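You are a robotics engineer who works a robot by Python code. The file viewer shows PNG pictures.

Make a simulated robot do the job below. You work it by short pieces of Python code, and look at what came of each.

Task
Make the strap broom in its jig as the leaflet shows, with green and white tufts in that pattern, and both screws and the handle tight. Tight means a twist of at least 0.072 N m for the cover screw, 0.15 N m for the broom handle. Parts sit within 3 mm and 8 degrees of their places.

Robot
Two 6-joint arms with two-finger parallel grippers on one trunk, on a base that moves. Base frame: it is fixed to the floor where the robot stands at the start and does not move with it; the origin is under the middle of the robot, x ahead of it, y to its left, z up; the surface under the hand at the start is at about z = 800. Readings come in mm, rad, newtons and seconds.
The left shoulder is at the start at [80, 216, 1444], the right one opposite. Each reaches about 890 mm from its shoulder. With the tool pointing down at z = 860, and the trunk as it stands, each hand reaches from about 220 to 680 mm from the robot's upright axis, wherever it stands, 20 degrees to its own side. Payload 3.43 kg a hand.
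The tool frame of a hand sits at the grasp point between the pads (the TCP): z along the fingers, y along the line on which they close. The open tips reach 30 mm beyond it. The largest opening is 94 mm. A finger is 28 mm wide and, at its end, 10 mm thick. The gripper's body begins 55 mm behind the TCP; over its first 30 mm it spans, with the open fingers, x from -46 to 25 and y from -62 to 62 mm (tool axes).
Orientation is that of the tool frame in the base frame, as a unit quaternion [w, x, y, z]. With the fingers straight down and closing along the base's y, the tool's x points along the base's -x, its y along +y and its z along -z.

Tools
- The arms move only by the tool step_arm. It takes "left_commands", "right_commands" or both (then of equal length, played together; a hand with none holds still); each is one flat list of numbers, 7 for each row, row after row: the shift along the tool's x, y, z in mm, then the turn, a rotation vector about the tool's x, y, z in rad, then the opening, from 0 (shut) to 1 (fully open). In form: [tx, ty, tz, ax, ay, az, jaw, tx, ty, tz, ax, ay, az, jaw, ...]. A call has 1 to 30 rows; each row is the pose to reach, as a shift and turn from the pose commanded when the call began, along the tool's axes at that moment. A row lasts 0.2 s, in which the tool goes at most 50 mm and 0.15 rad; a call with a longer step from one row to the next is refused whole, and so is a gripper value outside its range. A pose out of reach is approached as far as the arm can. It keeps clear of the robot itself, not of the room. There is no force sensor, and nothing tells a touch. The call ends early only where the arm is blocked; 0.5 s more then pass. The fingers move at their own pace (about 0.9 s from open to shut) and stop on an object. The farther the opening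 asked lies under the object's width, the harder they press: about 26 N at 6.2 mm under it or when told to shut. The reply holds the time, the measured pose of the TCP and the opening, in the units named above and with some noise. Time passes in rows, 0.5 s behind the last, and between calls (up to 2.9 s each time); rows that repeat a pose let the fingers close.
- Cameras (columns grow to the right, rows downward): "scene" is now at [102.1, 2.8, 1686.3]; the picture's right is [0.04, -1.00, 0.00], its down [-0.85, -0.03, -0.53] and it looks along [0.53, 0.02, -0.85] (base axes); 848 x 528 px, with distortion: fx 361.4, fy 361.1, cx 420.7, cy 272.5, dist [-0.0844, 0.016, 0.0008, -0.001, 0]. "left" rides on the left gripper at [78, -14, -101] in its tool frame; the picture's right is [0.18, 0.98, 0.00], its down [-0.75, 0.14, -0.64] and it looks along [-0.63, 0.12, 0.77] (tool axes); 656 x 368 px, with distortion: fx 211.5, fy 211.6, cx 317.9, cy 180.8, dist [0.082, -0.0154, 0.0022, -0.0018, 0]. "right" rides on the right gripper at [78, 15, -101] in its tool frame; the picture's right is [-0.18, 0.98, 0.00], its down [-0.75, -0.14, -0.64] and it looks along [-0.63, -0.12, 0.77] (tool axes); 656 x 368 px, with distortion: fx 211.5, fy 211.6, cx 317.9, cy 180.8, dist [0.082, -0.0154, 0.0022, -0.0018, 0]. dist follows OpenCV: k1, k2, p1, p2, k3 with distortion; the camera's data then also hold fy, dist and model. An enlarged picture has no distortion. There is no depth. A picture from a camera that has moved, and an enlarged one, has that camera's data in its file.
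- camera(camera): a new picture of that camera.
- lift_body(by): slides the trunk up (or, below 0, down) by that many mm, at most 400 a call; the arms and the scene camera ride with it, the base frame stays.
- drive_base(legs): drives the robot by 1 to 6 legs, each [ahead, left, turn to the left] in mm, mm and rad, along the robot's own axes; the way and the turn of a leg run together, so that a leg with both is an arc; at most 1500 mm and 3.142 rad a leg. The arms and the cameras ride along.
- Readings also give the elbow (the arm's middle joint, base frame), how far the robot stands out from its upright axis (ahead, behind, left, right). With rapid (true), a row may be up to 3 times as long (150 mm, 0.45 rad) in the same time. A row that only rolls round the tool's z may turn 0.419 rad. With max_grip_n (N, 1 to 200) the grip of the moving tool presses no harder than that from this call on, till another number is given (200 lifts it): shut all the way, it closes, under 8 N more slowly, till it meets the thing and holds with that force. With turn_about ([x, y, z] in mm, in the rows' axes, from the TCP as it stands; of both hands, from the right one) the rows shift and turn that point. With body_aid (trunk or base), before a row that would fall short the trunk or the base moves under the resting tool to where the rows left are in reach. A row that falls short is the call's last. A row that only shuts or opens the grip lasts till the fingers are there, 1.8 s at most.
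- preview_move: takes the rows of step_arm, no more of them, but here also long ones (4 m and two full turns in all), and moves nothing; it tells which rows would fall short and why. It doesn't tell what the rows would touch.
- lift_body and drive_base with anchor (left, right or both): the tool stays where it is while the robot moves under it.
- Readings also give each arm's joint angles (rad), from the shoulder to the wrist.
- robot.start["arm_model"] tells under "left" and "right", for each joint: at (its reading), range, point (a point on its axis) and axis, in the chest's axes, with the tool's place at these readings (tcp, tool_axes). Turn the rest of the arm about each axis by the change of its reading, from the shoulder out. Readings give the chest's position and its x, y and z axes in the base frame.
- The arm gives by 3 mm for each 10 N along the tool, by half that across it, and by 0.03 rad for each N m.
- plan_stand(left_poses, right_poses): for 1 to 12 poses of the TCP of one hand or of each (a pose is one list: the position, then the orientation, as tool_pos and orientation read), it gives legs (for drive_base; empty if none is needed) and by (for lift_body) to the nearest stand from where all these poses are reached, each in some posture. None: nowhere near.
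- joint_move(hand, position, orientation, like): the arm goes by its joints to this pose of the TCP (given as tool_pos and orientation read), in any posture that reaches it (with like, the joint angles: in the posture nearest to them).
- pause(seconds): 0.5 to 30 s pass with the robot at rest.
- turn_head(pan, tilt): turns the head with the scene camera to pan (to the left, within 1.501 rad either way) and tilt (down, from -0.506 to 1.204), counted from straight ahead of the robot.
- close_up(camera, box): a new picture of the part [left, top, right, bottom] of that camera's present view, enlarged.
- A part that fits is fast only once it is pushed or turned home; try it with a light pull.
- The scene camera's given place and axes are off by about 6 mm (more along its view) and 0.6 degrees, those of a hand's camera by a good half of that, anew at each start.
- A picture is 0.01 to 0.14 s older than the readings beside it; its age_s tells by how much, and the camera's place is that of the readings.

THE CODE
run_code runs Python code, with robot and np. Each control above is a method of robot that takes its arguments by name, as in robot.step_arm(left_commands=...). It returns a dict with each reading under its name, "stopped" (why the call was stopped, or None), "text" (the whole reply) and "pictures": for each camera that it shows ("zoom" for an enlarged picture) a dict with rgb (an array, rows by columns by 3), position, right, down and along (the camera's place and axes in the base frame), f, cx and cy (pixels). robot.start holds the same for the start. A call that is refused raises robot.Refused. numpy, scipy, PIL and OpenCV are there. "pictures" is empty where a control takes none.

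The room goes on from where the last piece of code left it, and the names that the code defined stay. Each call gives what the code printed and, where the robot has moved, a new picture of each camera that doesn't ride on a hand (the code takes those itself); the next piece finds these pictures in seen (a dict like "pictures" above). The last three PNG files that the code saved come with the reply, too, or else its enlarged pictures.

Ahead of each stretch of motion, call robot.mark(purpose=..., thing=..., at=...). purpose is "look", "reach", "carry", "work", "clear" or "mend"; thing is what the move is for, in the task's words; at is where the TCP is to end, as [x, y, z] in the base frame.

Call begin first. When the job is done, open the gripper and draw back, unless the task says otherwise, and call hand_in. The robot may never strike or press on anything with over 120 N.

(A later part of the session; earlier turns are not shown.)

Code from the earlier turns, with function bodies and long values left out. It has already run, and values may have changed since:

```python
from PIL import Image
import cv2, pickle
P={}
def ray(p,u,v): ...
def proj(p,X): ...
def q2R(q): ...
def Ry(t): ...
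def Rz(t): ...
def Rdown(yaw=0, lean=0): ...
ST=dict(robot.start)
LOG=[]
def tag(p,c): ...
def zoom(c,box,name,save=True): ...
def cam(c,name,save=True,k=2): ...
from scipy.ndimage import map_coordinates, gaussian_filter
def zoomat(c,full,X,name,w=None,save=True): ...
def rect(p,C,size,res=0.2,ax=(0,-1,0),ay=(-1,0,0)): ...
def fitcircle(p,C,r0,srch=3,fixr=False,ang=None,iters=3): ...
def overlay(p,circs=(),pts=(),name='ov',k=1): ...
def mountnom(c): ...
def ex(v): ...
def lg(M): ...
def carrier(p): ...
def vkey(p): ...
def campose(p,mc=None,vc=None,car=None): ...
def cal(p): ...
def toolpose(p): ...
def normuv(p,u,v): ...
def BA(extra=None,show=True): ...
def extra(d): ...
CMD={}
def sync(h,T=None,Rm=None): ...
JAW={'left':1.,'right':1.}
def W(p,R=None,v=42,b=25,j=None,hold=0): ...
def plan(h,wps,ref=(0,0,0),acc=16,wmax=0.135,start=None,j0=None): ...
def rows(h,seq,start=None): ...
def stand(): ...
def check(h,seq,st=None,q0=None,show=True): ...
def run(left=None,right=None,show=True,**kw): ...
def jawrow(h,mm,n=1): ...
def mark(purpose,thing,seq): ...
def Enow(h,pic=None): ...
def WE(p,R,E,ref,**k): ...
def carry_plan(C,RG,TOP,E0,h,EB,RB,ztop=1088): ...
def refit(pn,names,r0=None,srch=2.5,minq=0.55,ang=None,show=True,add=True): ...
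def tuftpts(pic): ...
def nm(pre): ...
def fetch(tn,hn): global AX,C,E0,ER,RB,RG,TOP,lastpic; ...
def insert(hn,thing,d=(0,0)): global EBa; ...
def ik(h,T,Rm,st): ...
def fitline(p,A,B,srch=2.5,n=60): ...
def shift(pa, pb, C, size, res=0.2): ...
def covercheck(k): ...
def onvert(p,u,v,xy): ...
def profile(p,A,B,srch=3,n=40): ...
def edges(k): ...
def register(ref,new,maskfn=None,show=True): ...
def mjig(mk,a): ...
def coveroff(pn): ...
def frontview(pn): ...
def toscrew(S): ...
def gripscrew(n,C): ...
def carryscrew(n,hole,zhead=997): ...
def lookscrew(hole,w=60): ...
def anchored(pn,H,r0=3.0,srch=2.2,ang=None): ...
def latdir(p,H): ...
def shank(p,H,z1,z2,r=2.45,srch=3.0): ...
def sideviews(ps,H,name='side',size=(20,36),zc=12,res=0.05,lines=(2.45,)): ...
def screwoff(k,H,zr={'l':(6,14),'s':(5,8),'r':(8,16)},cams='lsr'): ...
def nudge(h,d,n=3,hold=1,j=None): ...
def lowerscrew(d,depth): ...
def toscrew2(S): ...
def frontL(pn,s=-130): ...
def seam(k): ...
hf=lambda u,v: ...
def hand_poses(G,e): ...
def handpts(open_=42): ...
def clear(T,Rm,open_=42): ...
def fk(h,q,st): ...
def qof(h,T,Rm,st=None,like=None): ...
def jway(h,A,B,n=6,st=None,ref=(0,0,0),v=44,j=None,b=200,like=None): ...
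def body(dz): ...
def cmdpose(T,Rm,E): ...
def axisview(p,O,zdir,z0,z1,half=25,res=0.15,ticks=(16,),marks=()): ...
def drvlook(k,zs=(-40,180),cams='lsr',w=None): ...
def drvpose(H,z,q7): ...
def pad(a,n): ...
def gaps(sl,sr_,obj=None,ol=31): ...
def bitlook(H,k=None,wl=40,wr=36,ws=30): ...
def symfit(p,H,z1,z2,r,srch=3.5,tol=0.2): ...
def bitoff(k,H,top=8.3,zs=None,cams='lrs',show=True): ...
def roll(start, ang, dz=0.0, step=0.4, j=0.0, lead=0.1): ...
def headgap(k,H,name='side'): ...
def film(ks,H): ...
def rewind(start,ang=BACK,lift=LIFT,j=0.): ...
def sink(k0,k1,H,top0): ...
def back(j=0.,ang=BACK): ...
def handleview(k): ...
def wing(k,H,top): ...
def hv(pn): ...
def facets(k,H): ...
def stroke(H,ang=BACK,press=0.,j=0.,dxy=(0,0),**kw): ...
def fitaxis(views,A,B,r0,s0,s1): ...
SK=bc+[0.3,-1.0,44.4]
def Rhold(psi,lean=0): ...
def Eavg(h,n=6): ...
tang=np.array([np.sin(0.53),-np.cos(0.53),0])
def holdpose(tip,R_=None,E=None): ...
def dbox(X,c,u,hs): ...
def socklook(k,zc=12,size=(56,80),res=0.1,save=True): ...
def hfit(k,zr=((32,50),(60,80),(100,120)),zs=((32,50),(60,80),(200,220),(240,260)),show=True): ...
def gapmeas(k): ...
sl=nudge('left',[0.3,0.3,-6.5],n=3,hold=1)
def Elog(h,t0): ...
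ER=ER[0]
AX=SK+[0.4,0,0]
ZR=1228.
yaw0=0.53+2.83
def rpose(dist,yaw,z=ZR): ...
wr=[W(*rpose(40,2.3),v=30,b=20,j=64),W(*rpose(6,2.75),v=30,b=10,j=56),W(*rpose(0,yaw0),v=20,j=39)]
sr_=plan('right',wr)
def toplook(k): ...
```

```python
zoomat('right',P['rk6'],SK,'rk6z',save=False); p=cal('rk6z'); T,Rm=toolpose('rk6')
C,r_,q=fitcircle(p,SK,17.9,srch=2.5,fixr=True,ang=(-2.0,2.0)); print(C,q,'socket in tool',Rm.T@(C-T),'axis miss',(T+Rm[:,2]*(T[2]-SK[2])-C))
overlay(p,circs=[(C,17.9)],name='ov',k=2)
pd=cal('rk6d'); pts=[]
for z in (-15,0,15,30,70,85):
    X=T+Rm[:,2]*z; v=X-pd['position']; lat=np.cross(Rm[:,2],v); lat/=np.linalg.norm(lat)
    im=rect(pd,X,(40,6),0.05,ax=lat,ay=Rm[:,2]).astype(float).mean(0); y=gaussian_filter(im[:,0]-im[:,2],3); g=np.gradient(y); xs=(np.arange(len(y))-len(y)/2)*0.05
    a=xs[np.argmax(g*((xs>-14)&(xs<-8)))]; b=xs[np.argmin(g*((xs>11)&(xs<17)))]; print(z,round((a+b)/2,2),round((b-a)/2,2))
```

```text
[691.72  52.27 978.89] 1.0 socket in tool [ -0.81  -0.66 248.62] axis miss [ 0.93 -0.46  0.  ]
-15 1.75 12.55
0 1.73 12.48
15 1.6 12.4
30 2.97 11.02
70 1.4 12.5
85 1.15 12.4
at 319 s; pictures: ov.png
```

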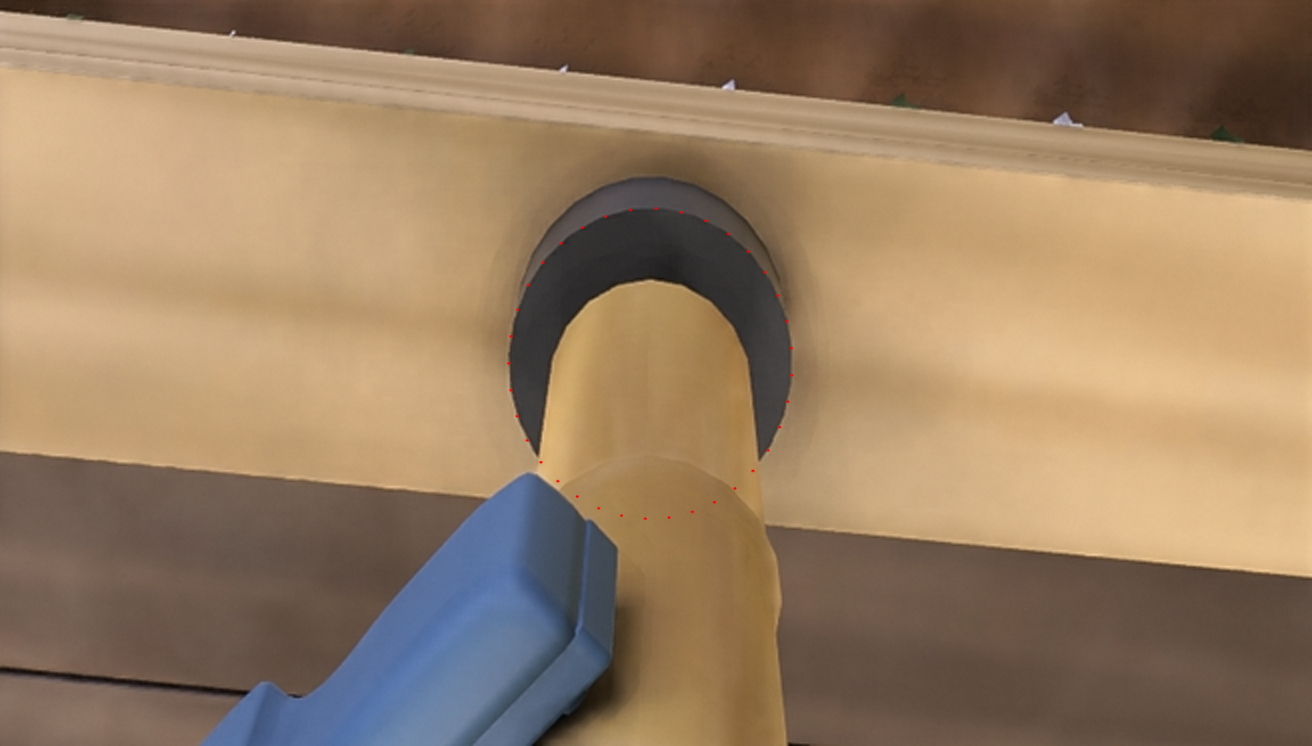

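```python
T0,Rc=CMD['right']; T1=T0+[-0.5,1.4,0]
sr_=[(T1,Rc,JAW['right']),(T1,Rc,0.),(T1,Rc,0.)]+roll((T1,Rc),5.66,dz=3.0,j=0.)
TL,RL=CMD['left']
sl=[(TL,RL,0.),(TL,RL,0.),(TL,RL,42/94)]
check('right',sr_)
robot.mark(purpose='work',thing='broom handle',at=[round(float(x),1) for x in sr_[-1][0]])
r=run(left=sl,right=sr_,max_grip_n=12)
def look2(k):
    cam('right','r'+k,False);cam('scene','s'+k,False)
    zoomat('right',P['r'+k],SK+[0,0,10],'r'+k+'z',save=False); zoomat('scene',P['s'+k],SK+[0,0,10],'s'+k+'z',save=False)
    sideviews([cal('r'+k+'z'),cal('s'+k+'z')],SK,size=(56,80),zc=0,res=0.1,lines=(12.4,17.9))
    a=P['r'+k+'z']['rgb']; b=P['s'+k+'z']['rgb']; im=np.zeros((max(a.shape[0],b.shape[0]),a.shape[1]+b.shape[1],3),np.uint8); im[:a.shape[0],:a.shape[1]]=a; im[:b.shape[0],a.shape[1]:]=b
    Image.fromarray(im).save('sock.png'); print('gap',gapmeas(k),'E',Enow('right','r'+k))
look2('k7')
```

```text
right 19 rows; reach margin 20.8 joint margins [1.33 1.04 9.   0.68 2.85 0.16 0.17] max jump 0.39 end q [-0.54  1.13  0.    0.71  0.01 -1.84  2.83]
t 324.2 left [ 676.3   67.9 1122.2] err [-1.89 -1.84  2.63] rot mrad [ 0.06  4.88 -3.32] w 42.1 q [ 0.15  0.13  0.    1.48  1.55 -0.9   1.61] cz 1502.9
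t 324.2 right [ 691.6   52.4 1224.1] err [-2.04 -2.48  0.1 ] rot mrad [-6.54 -4.12 -4.97] w 24.7 q [-0.54  1.1   0.    0.76  0.   -1.87  2.84] cz 1502.9
gap (np.float64(9.74), np.float64(-9.2), np.float64(-27.3), np.float64(1.396)) E [-2.   -2.2   0.06 -6.41 -5.41 -3.57]
at 324 s; pictures: scene, side.png, sock.png
```

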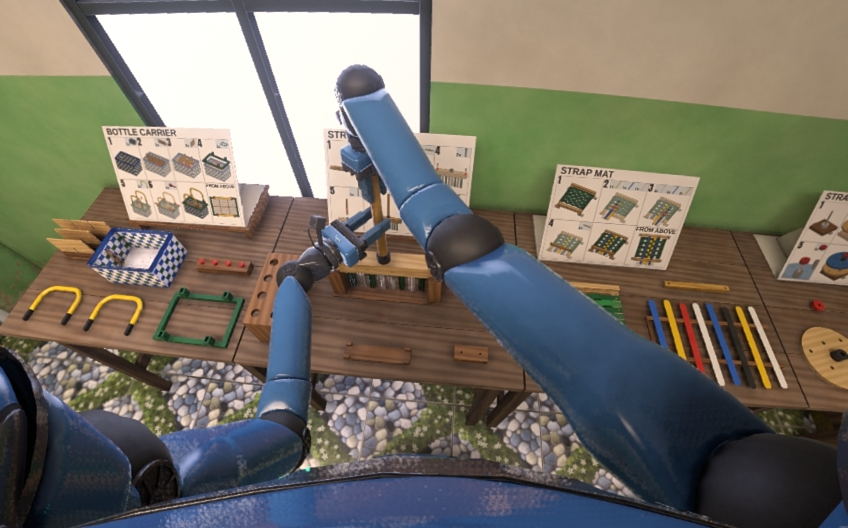

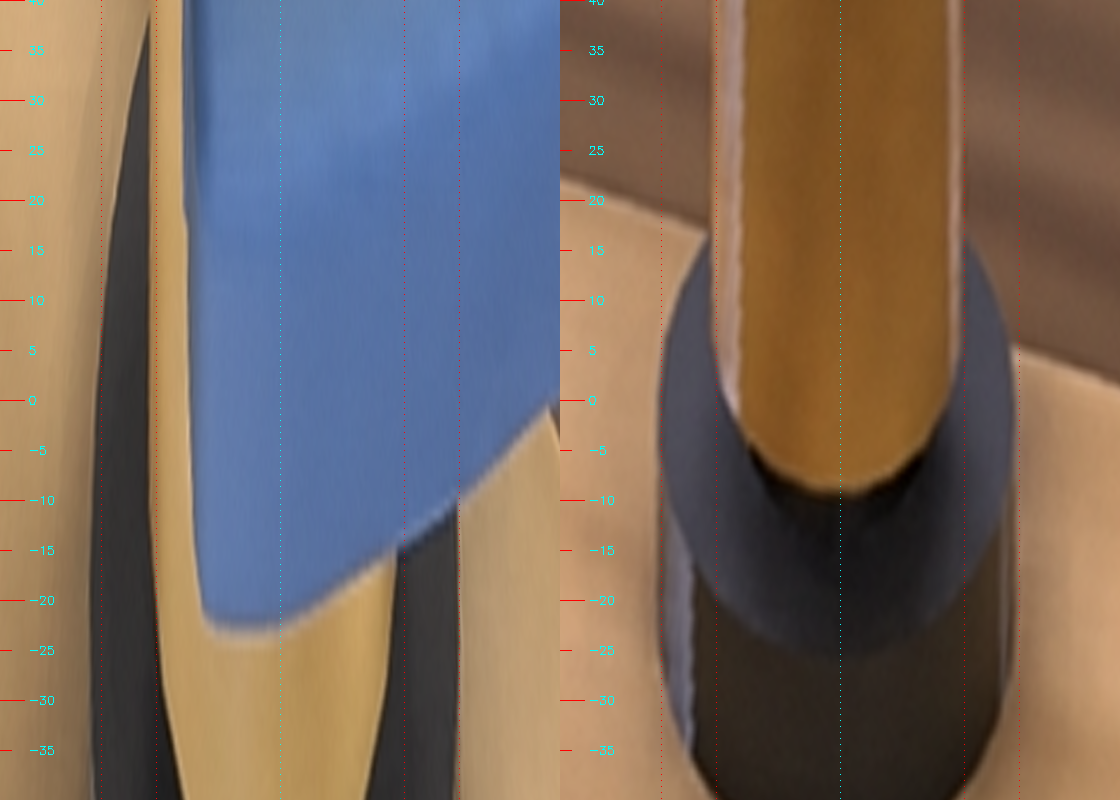

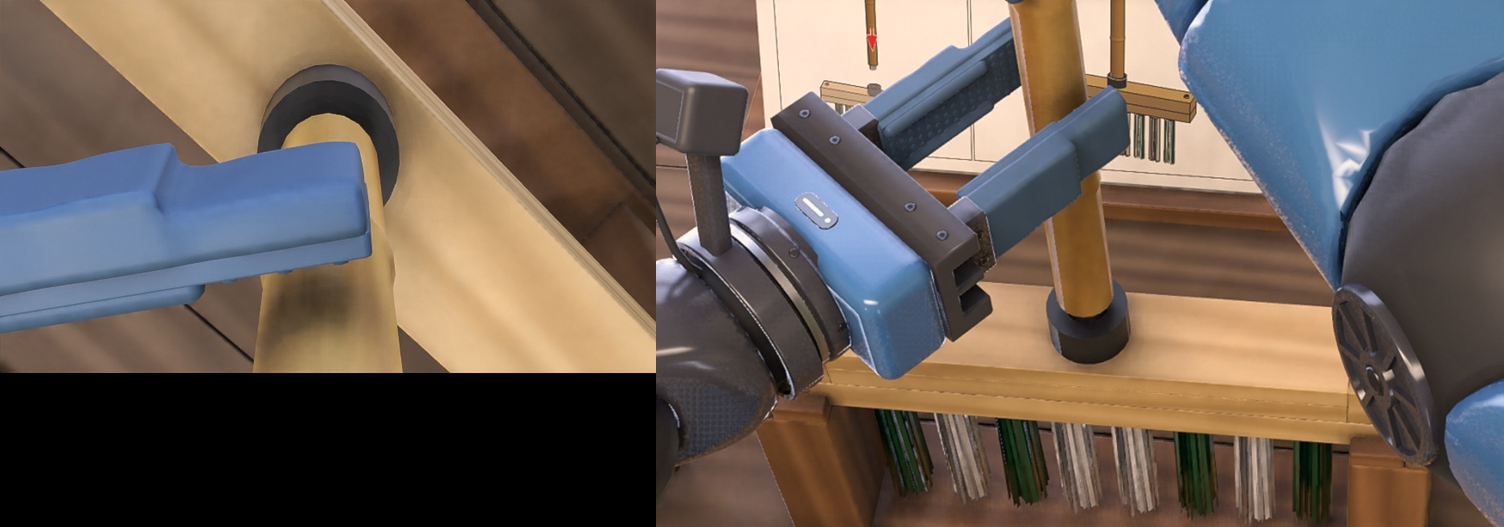

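```python
def back(start,ang,j):
    T0,Rc=start; n=int(np.ceil(ang/0.4+0.7)); w=np.ones(n); w[0]=0.7; w[-1]=0.6; w*=ang/w.sum(); assert w.max()<0.415
    return [(T0,Rc@Rz(-a),j) for a in np.cumsum(w)]
def regrip(ang,o=36):
    s=jawrow('right',o)+back(CMD['right'],ang,o/94); return s+[(s[-1][0],s[-1][1],0.)]
sr_=regrip(5.66); check('right',sr_)
TL,RL=CMD['left']
sl=[(TL,RL,JAW['left'])]*2+plan('left',[W(TL-RL[:,2]*125+[0,0,-45],RL,v=25)]); check('left',sl)
robot.mark(purpose='work',thing='broom handle',at=[round(float(x),1) for x in sr_[-1][0]])
r=run(left=sl,right=sr_,max_grip_n=12)
sr_=roll(CMD['right'],5.66,dz=3.6,j=0.); check('right',sr_)
r=run(right=sr_)
def look3(k):
    cam('left','l'+k,False);cam('scene','s'+k,False);cam('right','r'+k,False)
    zoomat('left',P['l'+k],SK+[0,0,5],'l'+k+'z',save=False); zoomat('scene',P['s'+k],SK+[0,0,10],'s'+k+'z',save=False)
    sideviews([cal('l'+k+'z'),cal('s'+k+'z')],SK,size=(56,70),zc=-5,res=0.1,lines=(12.4,17.9))
    a=P['l'+k+'z']['rgb']; b=P['s'+k+'z']['rgb']; im=np.zeros((max(a.shape[0],b.shape[0]),a.shape[1]+b.shape[1],3),np.uint8); im[:a.shape[0],:a.shape[1]]=a; im[:b.shape[0],a.shape[1]:]=b
    Image.fromarray(im).save('sock.png'); print('gap',gapmeas(k),'E',Enow('right','r'+k))
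look3('k8')
```

```text
right 17 rows; reach margin 21.7 joint margins [1.33 1.04 9.   0.69 2.85 0.16 0.17] max jump 0.4 end q [-0.54  1.12  0.    0.72  0.01 -1.85 -2.83]
left 9 rows; reach margin 127.1 joint margins [1.42 1.12 9.   1.06 1.25 0.81 1.41] max jump 0.06 end q [ 0.44 -0.03  0.    1.5   1.62 -1.19  1.46]
t 330.0 left [ 585.   152.8 1073.6] err [-1.56 -1.96 -0.12] rot mrad [ 0.07  4.87 -6.99] w 42.1 q [ 0.45 -0.03  0.    1.51  1.61 -1.2   1.47] cz 1502.9
t 330.0 right [ 691.   53. 1224.] err [-2.64 -1.88 -0.  ] rot mrad [-4.16 -1.76  0.12] w 24.3 q [-0.54  1.1   0.    0.76  0.   -1.87 -2.83] cz 1502.9
right 16 rows; reach margin 22.4 joint margins [1.33 1.05 9.   0.7  2.85 0.16 0.17] max jump 0.39 end q [-0.54  1.11  0.    0.73  0.01 -1.85  2.84]
t 333.5 right [ 690.5   54.2 1220.4] err [-3.12 -0.7  -0.  ] rot mrad [-5.72 -5.95 -3.15] w 24.3 q [-0.54  1.09  0.    0.77  0.   -1.86  2.84] cz 1502.9
gap (np.float64(3.93), np.float64(-13.15), np.float64(-25.45), np.float64(1.397)) E [-3.12 -0.54 -0.06 -6.29 -6.17 -3.24]
at 334 s; pictures: scene, side.png, sock.png
```

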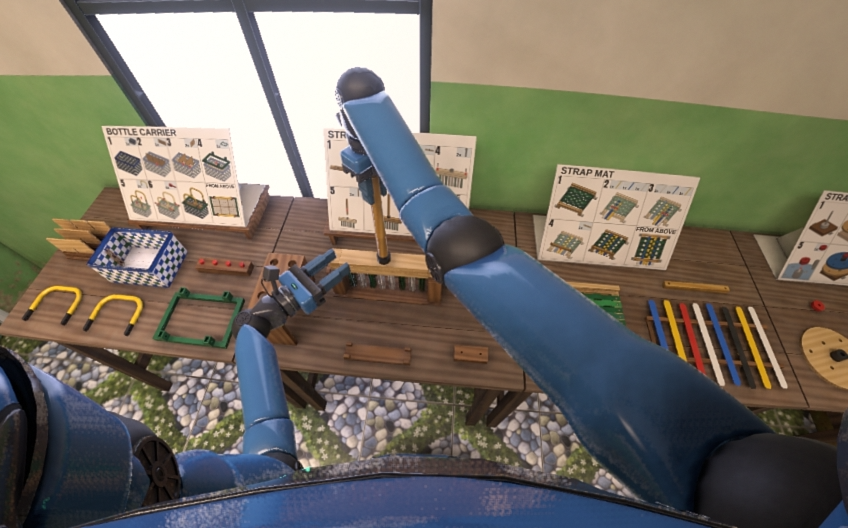

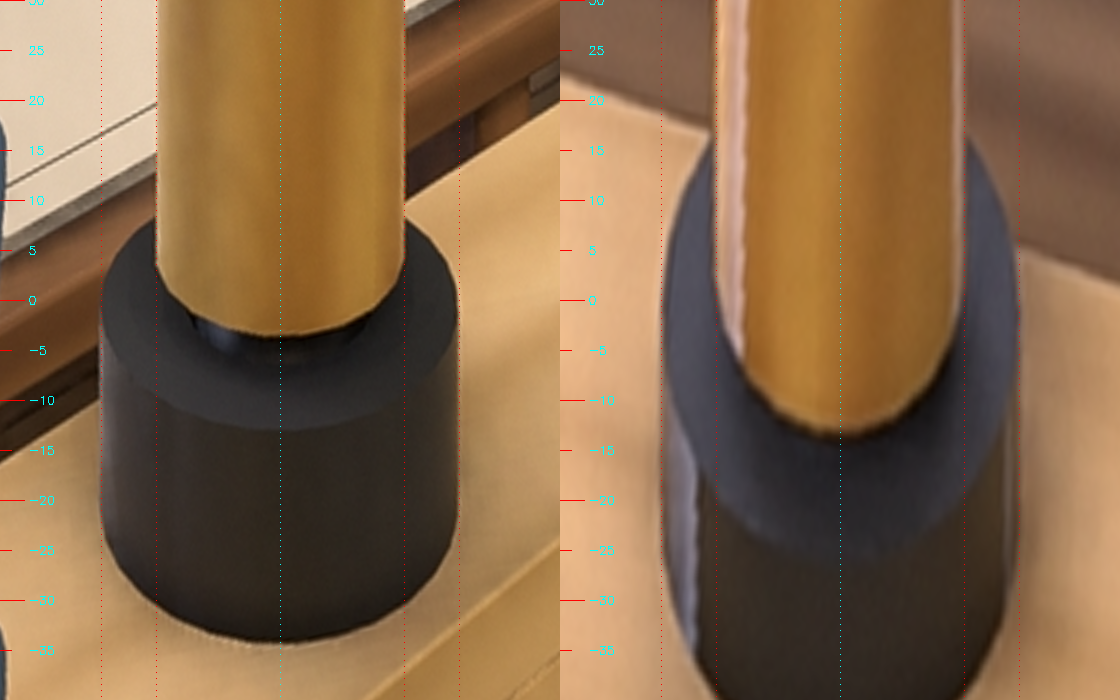

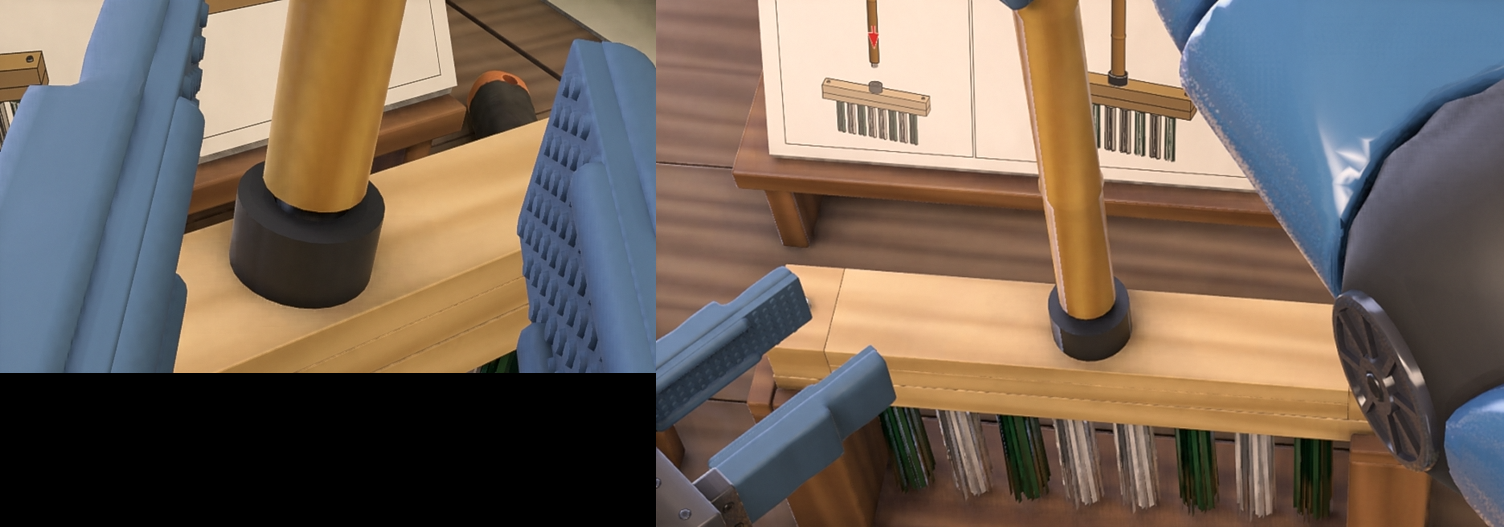

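```python
sr_=regrip(5.66); check('right',sr_)
robot.mark(purpose='work',thing='broom handle',at=[round(float(x),1) for x in sr_[-1][0]-[0,0,3.6]])
r=run(right=sr_,max_grip_n=12)
sr_=roll(CMD['right'],5.66,dz=3.4,j=0.); check('right',sr_)
r=run(right=sr_)
look3('k9')
```

```text
right 17 rows; reach margin 22.8 joint margins [1.33 1.05 9.   0.7  2.85 0.16 0.17] max jump 0.4 end q [-0.54  1.11  0.    0.74  0.01 -1.85 -2.83]
t 338.7 right [ 690.6   53.8 1220.7] err [-3.02 -1.1   0.3 ] rot mrad [-8.16 -2.19 -5.83] w 24.8 q [-0.54  1.1   0.    0.76  0.   -1.86 -2.82] cz 1502.9
right 16 rows; reach margin 21.6 joint margins [1.33 1.05 9.   0.69 2.85 0.17 0.17] max jump 0.39 end q [-0.54  1.11  0.    0.72  0.01 -1.84  2.84]
t 342.3 right [ 692.6   54.8 1217.2] err [-1.   -0.12  0.2 ] rot mrad [-7.36 -2.3  -4.96] w 24.8 q [-0.54  1.1   0.    0.75  0.   -1.85  2.84] cz 1502.9
gap (np.float64(0.74), np.float64(-16.45), np.float64(-25.55), np.float64(1.396)) E [-1.21 -0.2   0.1  -6.85 -2.64 -4.73]
at 342 s; pictures: scene, side.png, sock.png
```

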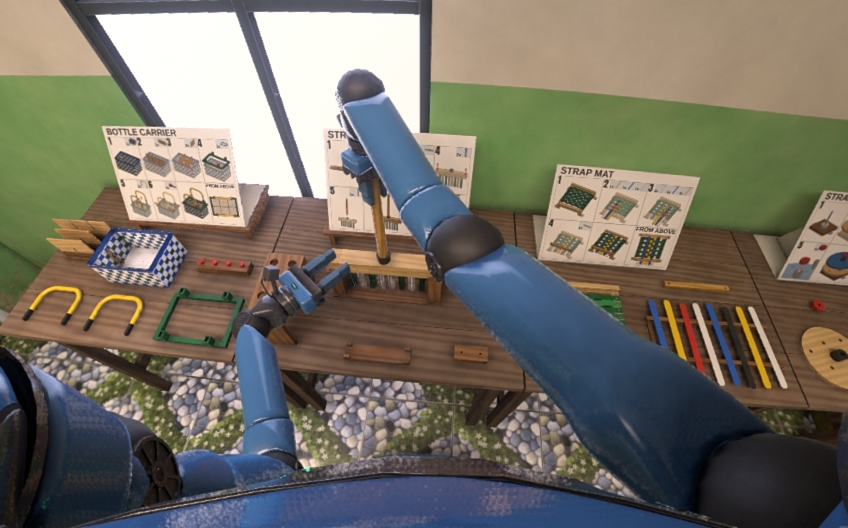

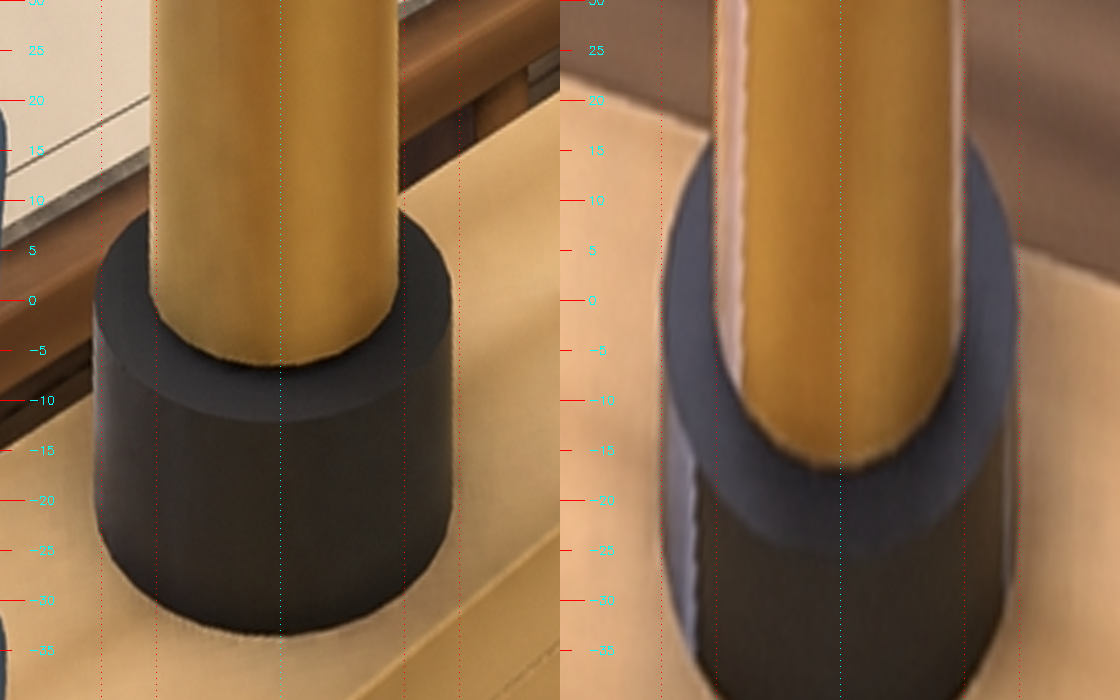

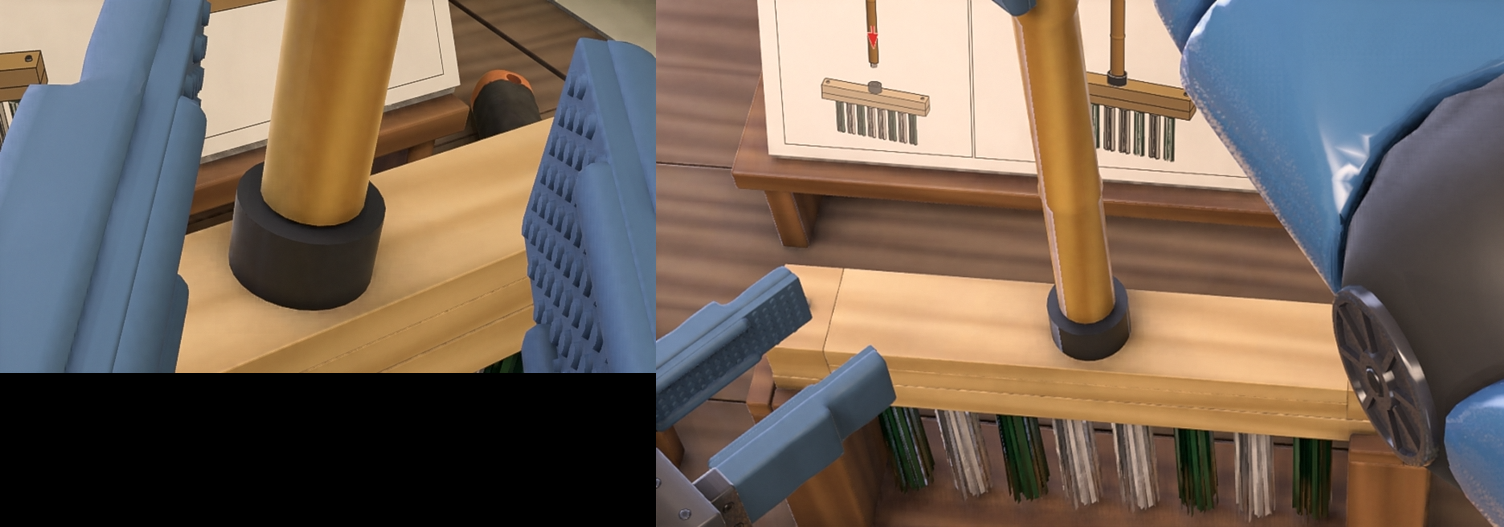

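```python
sr_=regrip(4.4); check('right',sr_)
robot.mark(purpose='work',thing='broom handle',at=[round(float(x),1) for x in sr_[-1][0]-[0,0,1.8]])
r=run(right=sr_,max_grip_n=12)
def hview(k):
    cam('right','r'+k,False); cam('left','l'+k,False)
    T,Rm=toolpose('r'+k); zoomat('right',P['r'+k],T+Rm@[0,0,20],'r'+k+'d',w=220,save=False); zoomat('left',P['l'+k],SK+[0,0,45],'l'+k+'h',save=False)
hview('ka')
T0,Rc=CMD['right']; T1=T0+Rc[:,2]*1.9
sr_=[(T1,Rc@Rz(a),0.) for a in np.cumsum([0.1,0.3,0.4,0.4,0.35,0.3,0.22,0.18,0.15,0.15,0.15,0.1])]; check('right',sr_)
r=run(right=sr_)
look3('kb'); hview('kc')
Image.fromarray(np.hstack([P['rkad']['rgb'],P['rkcd']['rgb']])).save('hv.png')
```

```text
right 14 rows; reach margin 21.7 joint margins [1.33 1.05 9.   0.69 2.85 0.17 0.17] max jump 0.39 end q [-0.54  1.11  0.    0.72  0.01 -1.84 -1.56]
t 347.3 right [ 692.1   55.  1217.1] err [-1.5   0.08  0.1 ] rot mrad [-2.99 -5.21 -2.34] w 24.8 q [-0.54  1.09  0.    0.77  0.   -1.85 -1.56] cz 1502.9
right 12 rows; reach margin 21.9 joint margins [1.33 1.06 9.   0.69 2.85 0.17 1.54] max jump 0.4 end q [-0.54  1.11  0.    0.73  0.01 -1.83  1.24]
t 350.6 right [ 690.8   53.7 1217.1] err [-2.78 -1.23  2.  ] rot mrad [-4.35 -2.19 -1.77] w 24.3 q [-0.54  1.09  0.    0.75  0.   -1.85  1.24] cz 1502.9
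gap (np.float64(0.44), np.float64(-18.05), np.float64(-26.85), np.float64(1.396)) E [-2.77 -1.2   1.69 -5.33 -2.08 -0.82]
at 351 s; pictures: scene, side.png, sock.png, hv.png
```

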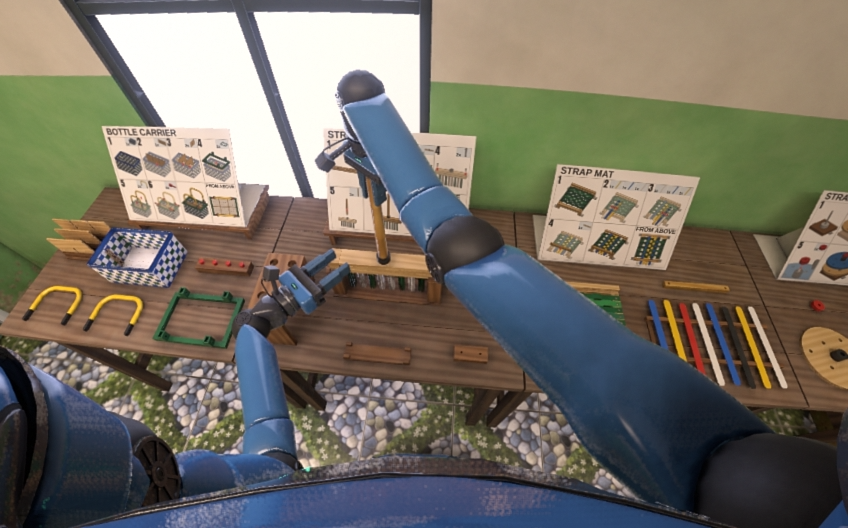

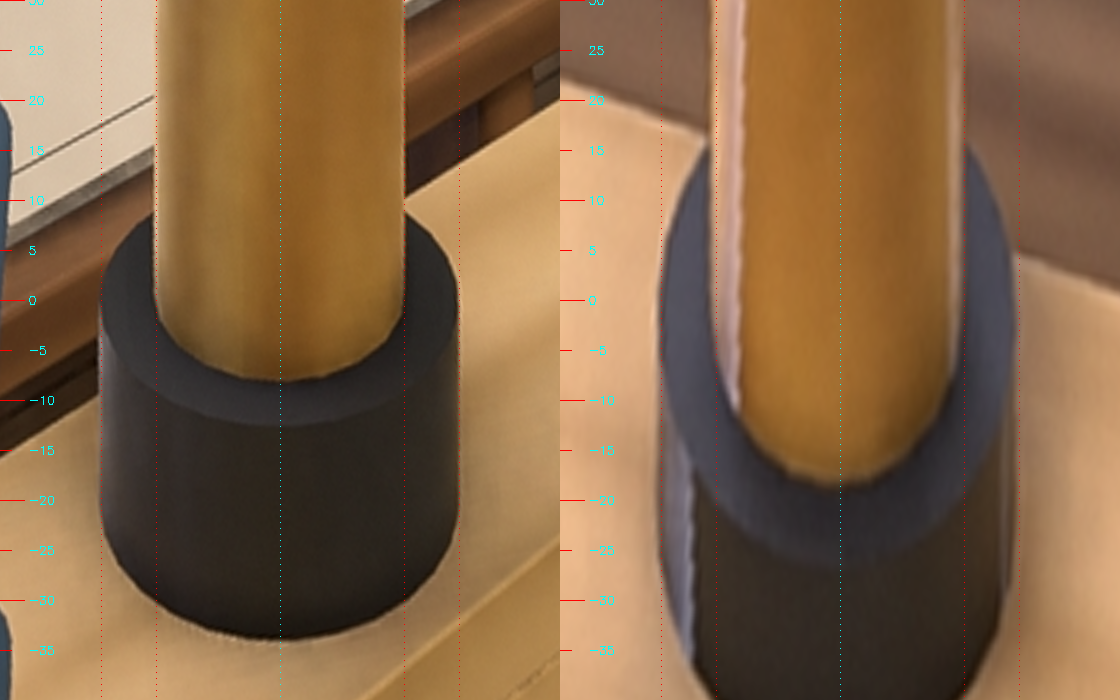

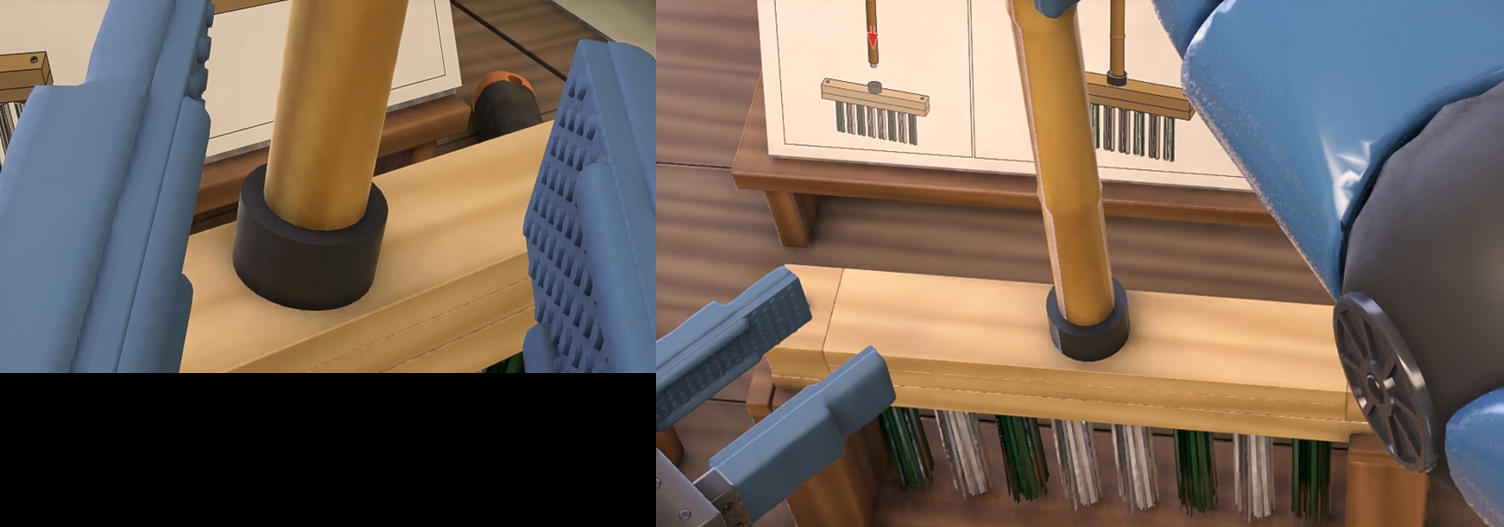

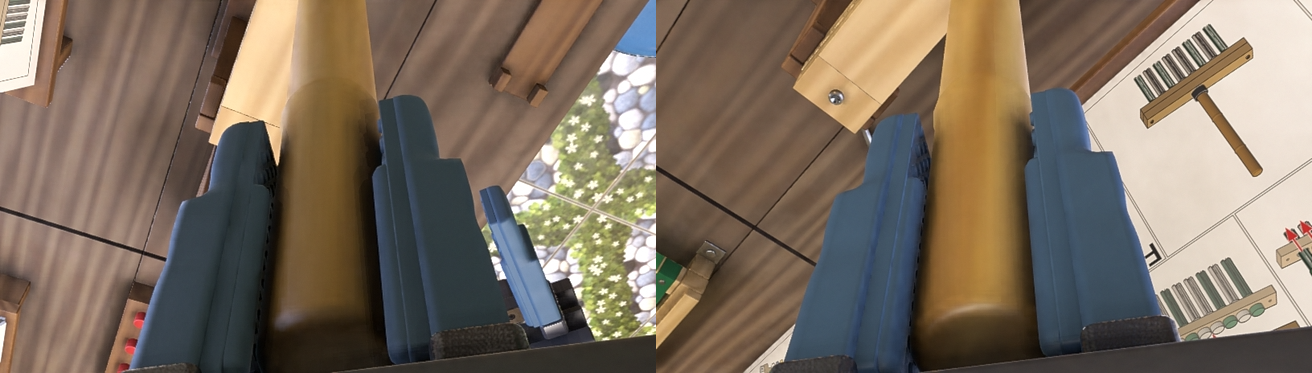

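```python
def unwrap(p,O,z0,z1,a0,half=1.0,r=12.45,res=0.15):
    th=a0+np.arange(-half,half,0.01); zs=np.arange(z1,z0,-res)
    X=O+np.stack([r*np.cos(th)[None]+0*zs[:,None],r*np.sin(th)[None]+0*zs[:,None],zs[:,None]+0*th[None]],-1)
    uv=proj(p,X.reshape(-1,3)).reshape(len(zs),len(th),2).astype(np.float32)
    return cv2.remap(p['rgb'],uv[...,0],uv[...,1],cv2.INTER_CUBIC)
def hp(im):
    g=np.log(im.astype(float)+8); g=gaussian_filter(g,(6,1.2,0))-gaussian_filter(g,(40,9,0)); g=g.mean(-1); return g
def ltex(k):
    p=cal('l'+k+'h'); ax,c,_=symfit(p,SK,25,55,12.45,tol=0.3); d=p['position']-SK
    return unwrap(p,SK+ax*c,8,75,np.arctan2(d[1],d[0]),half=1.15)
def shift(a,b,m=70):
    a=a-a.mean(0)*0; n=a.shape[1]; out=[]
    for s in range(-m,m+1):
        x=a[:,max(0,-s):n-max(0,s)]; y=b[:,max(0,s):n-max(0,-s)]; out.append(np.corrcoef(x.ravel(),y.ravel())[0,1])
    out=np.array(out); return (out.argmax()-m)*0.01,out.max().round(2),out[m].round(2)
T1,Rc=CMD['right']
sr_=[(T1,Rc@Rz(a),0.) for a in np.cumsum([0.07,0.1,0.1,0.08,0.05])]
mark('work','broom handle',sr_)
r=run(right=sr_)
hview('kd'); print(Enow('right','rkd'))
ta,tb=ltex('kc'),ltex('kd'); ha,hb=hp(ta),hp(tb); print(shift(ha,hb)); print(shift(ha-ha.mean(0),hb-hb.mean(0)))
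vis=lambda h: np.repeat(np.clip(128+h*3000,0,255).astype(np.uint8)[...,None],3,-1)
Image.fromarray(np.hstack([ta,tb,vis(ha),vis(hb)])).resize((920*3//2,ta.shape[0]*3//2)).save('tex.png')
Image.fromarray(np.hstack([P['rkcd']['rgb'],P['rkdd']['rgb']])).save('hv.png')
```

```text
t 352.1 right [ 691.2   52.3 1215.9] err [-2.38 -2.63  0.8 ] rot mrad [-4.66 -4.26  2.23] w 24.4 q [-0.54  1.09  0.    0.76  0.   -1.85  1.63] cz 1502.9
[-2.48 -2.45  0.77 -4.16 -3.7   3.17]
(np.float64(0.0), np.float64(0.97), np.float64(0.97))
(np.float64(-0.01), np.float64(0.96), np.float64(0.96))
at 352 s; pictures: scene, tex.png, hv.png
```

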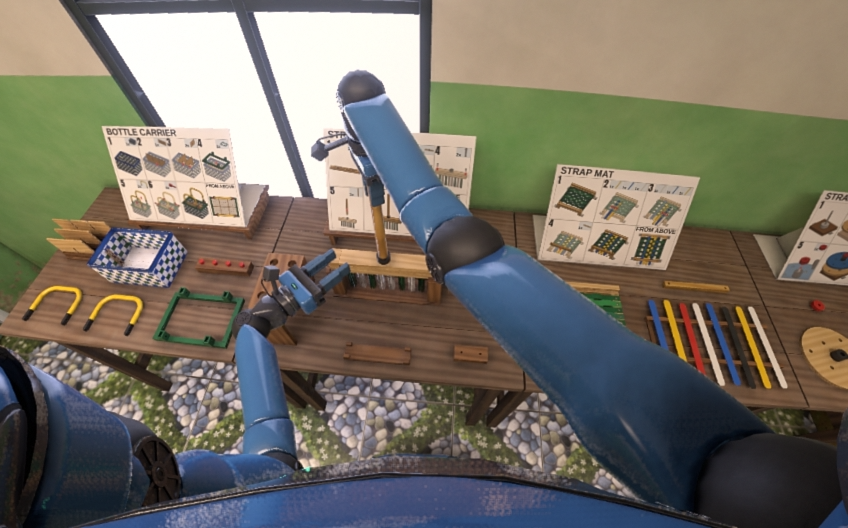

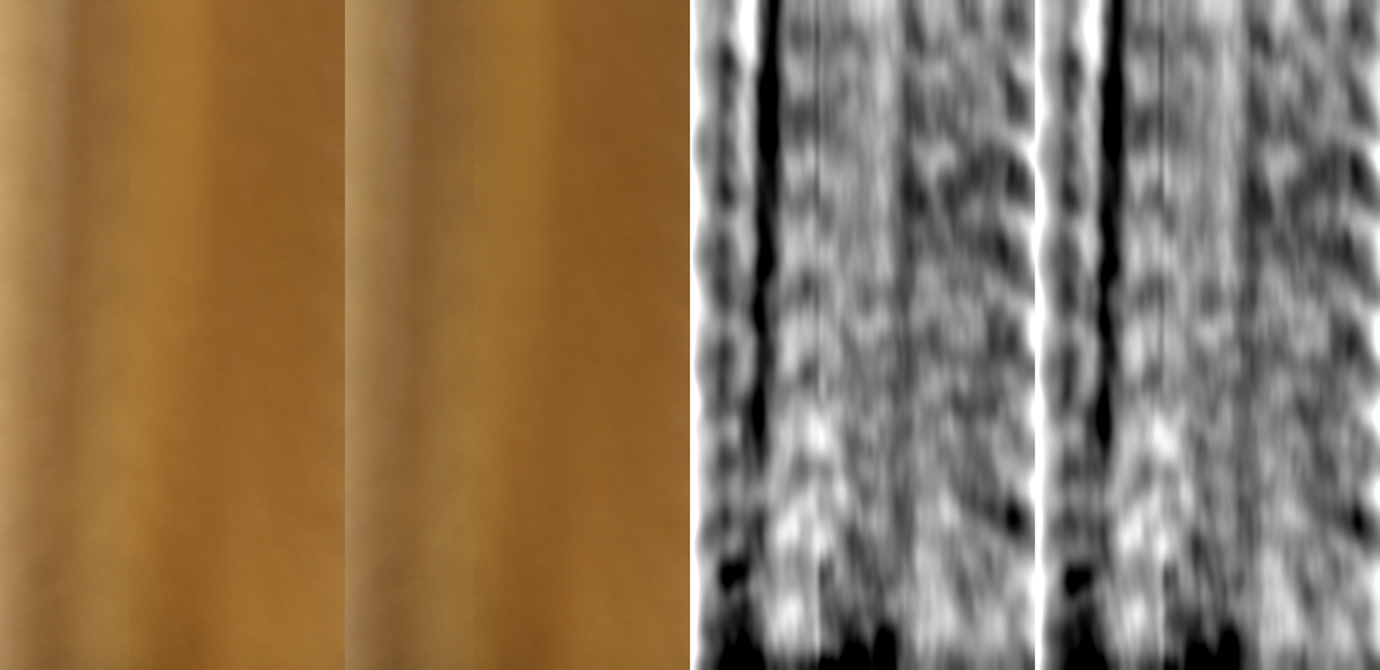

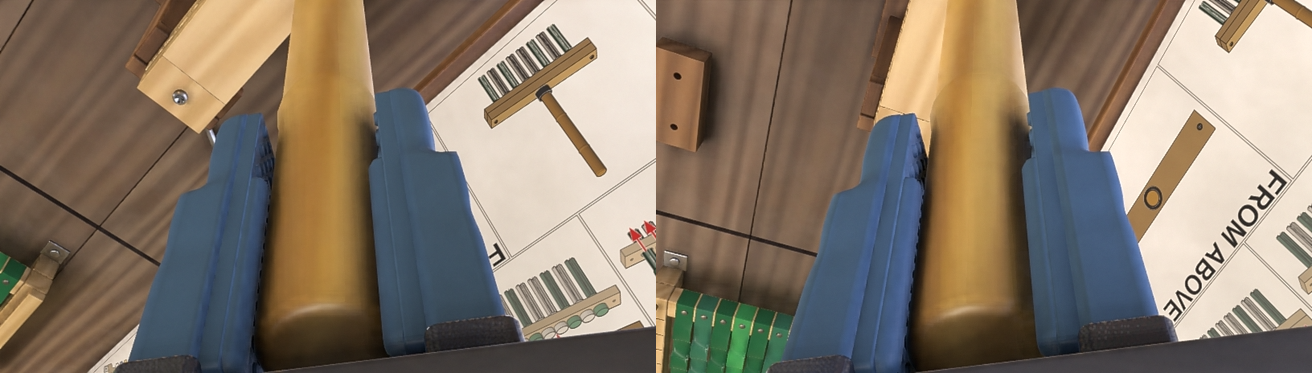

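```python
T1,Rc=CMD['right']
sr_=[(T1,Rc,0.)]*2+[(T1,Rc@Rz(a),0.) for a in np.cumsum([0.06,0.09,0.09,0.06])]
mark('work','broom handle',sr_)
r=run(right=sr_,max_grip_n=22)
hview('ke'); print(Enow('right','rke'))
tc=ltex('ke'); hc=hp(tc); print(shift(hb-hb.mean(0),hc-hc.mean(0)))
zoomat('right',P['rke'],SK+[0,0,-20],'rkez',w=200,save=False)
print(ST['right_joint angles'],qof('right',*CMD['right']).tolist())
look3('kf')
```

```text
t 353.7 right [ 691.    52.4 1215.7] err [-2.58 -2.53  0.6 ] rot mrad [-1.6  -4.19  2.27] w 24.4 q [-0.54  1.09  0.    0.77  0.   -1.85  1.93] cz 1502.9
[-2.52 -2.27  0.43 -1.28 -4.96  2.12]
(np.float64(-0.15), np.float64(0.57), np.float64(0.29))
[-0.541, 1.087, 0.0, 0.766, 0.003, -1.852, 1.934] [-0.5394156287846265, 1.1077841682308267, 0.0, 0.7229225039870225, 0.008233285712944561, -1.8328969422765096, 1.935442901881707]
gap (np.float64(0.14), np.float64(-17.7), np.float64(-26.2), np.float64(1.396)) E [-2.52 -2.27  0.43 -1.28 -4.96  2.12]
at 354 s; pictures: scene, side.png, sock.png
```

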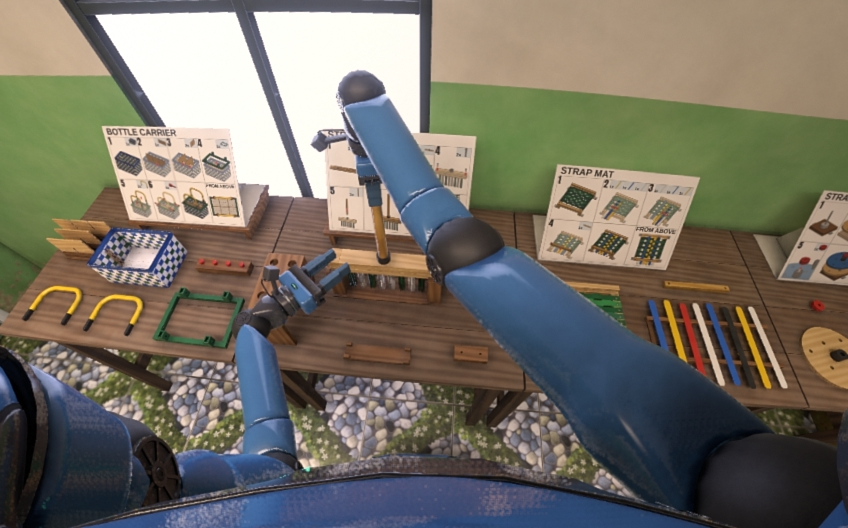

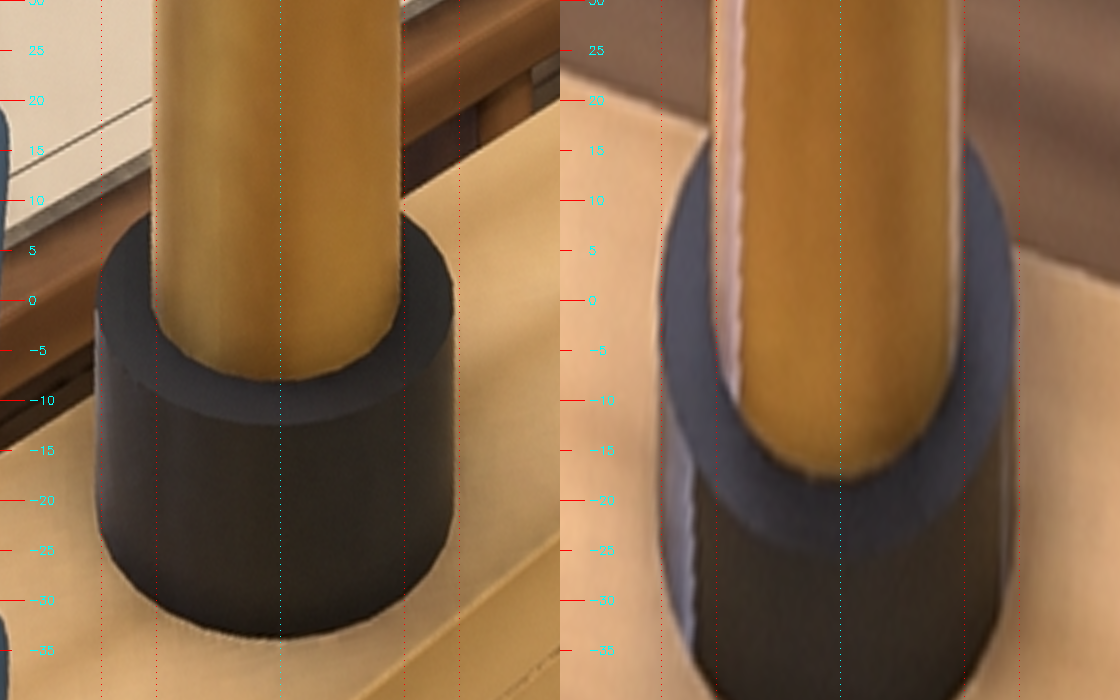

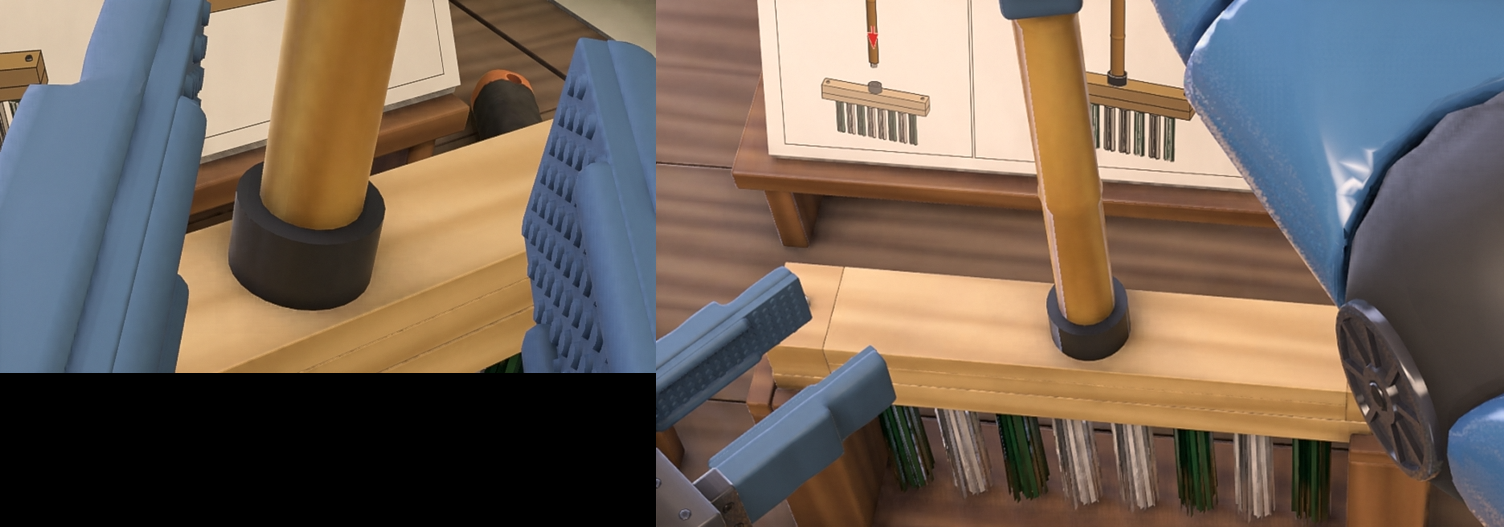

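```python
boxes=[[120,10,300,110],[380,10,560,110]]
pre=[zoom('right',b,'pre%d'%i,False) for i,b in enumerate(boxes)]; preF=cam('right','preF',False)
sr_=jawrow('right',62)
mark('clear','broom handle',sr_)
r=run(right=sr_,max_grip_n=200)
post=[zoom('right',b,'post%d'%i,False) for i,b in enumerate(boxes)]; postF=cam('right','postF',True)
Da=[];Db=[]
for a,b in zip(pre,post):
    ga,gb=[cv2.cvtColor(x['rgb'],cv2.COLOR_RGB2GRAY) for x in (a,b)]
    nz=lambda g: np.clip(128+2.5*(gaussian_filter(g.astype(float),1)-gaussian_filter(g.astype(float),12)),0,255).astype(np.uint8)
    ga,gb=nz(ga),nz(gb)
    p0=cv2.goodFeaturesToTrack(ga,150,0.03,12); p1,s_,e_=cv2.calcOpticalFlowPyrLK(ga,gb,p0,None,winSize=(31,31),maxLevel=3)
    ok=s_.ravel()==1; print(ok.sum(),np.median((p1-p0)[ok,0],0),a['f'])
    for (u,v),(u2,v2) in zip(p0[ok,0],p1[ok,0]): Da.append(ray(a,u,v)); Db.append(ray(a,u2,v2))
print(np.array(Da).shape)
Image.fromarray(np.vstack([np.hstack([x['rgb'] for x in pre]),np.hstack([x['rgb'] for x in post])])).save('pp.png')
```

```text
t 354.6 right [ 691.9   54.  1214.1] err [-1.68 -0.93 -1.  ] rot mrad [-1.6  -4.19  2.27] w 61.5 q [-0.54  1.09  0.    0.76  0.   -1.85  1.94] cz 1502.9
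67 [0.6  1.09] 811.6
150 [ 1.07 -0.72] 811.0
(217, 2, 3)
at 355 s; pictures: scene, postF.png, pp.png
```

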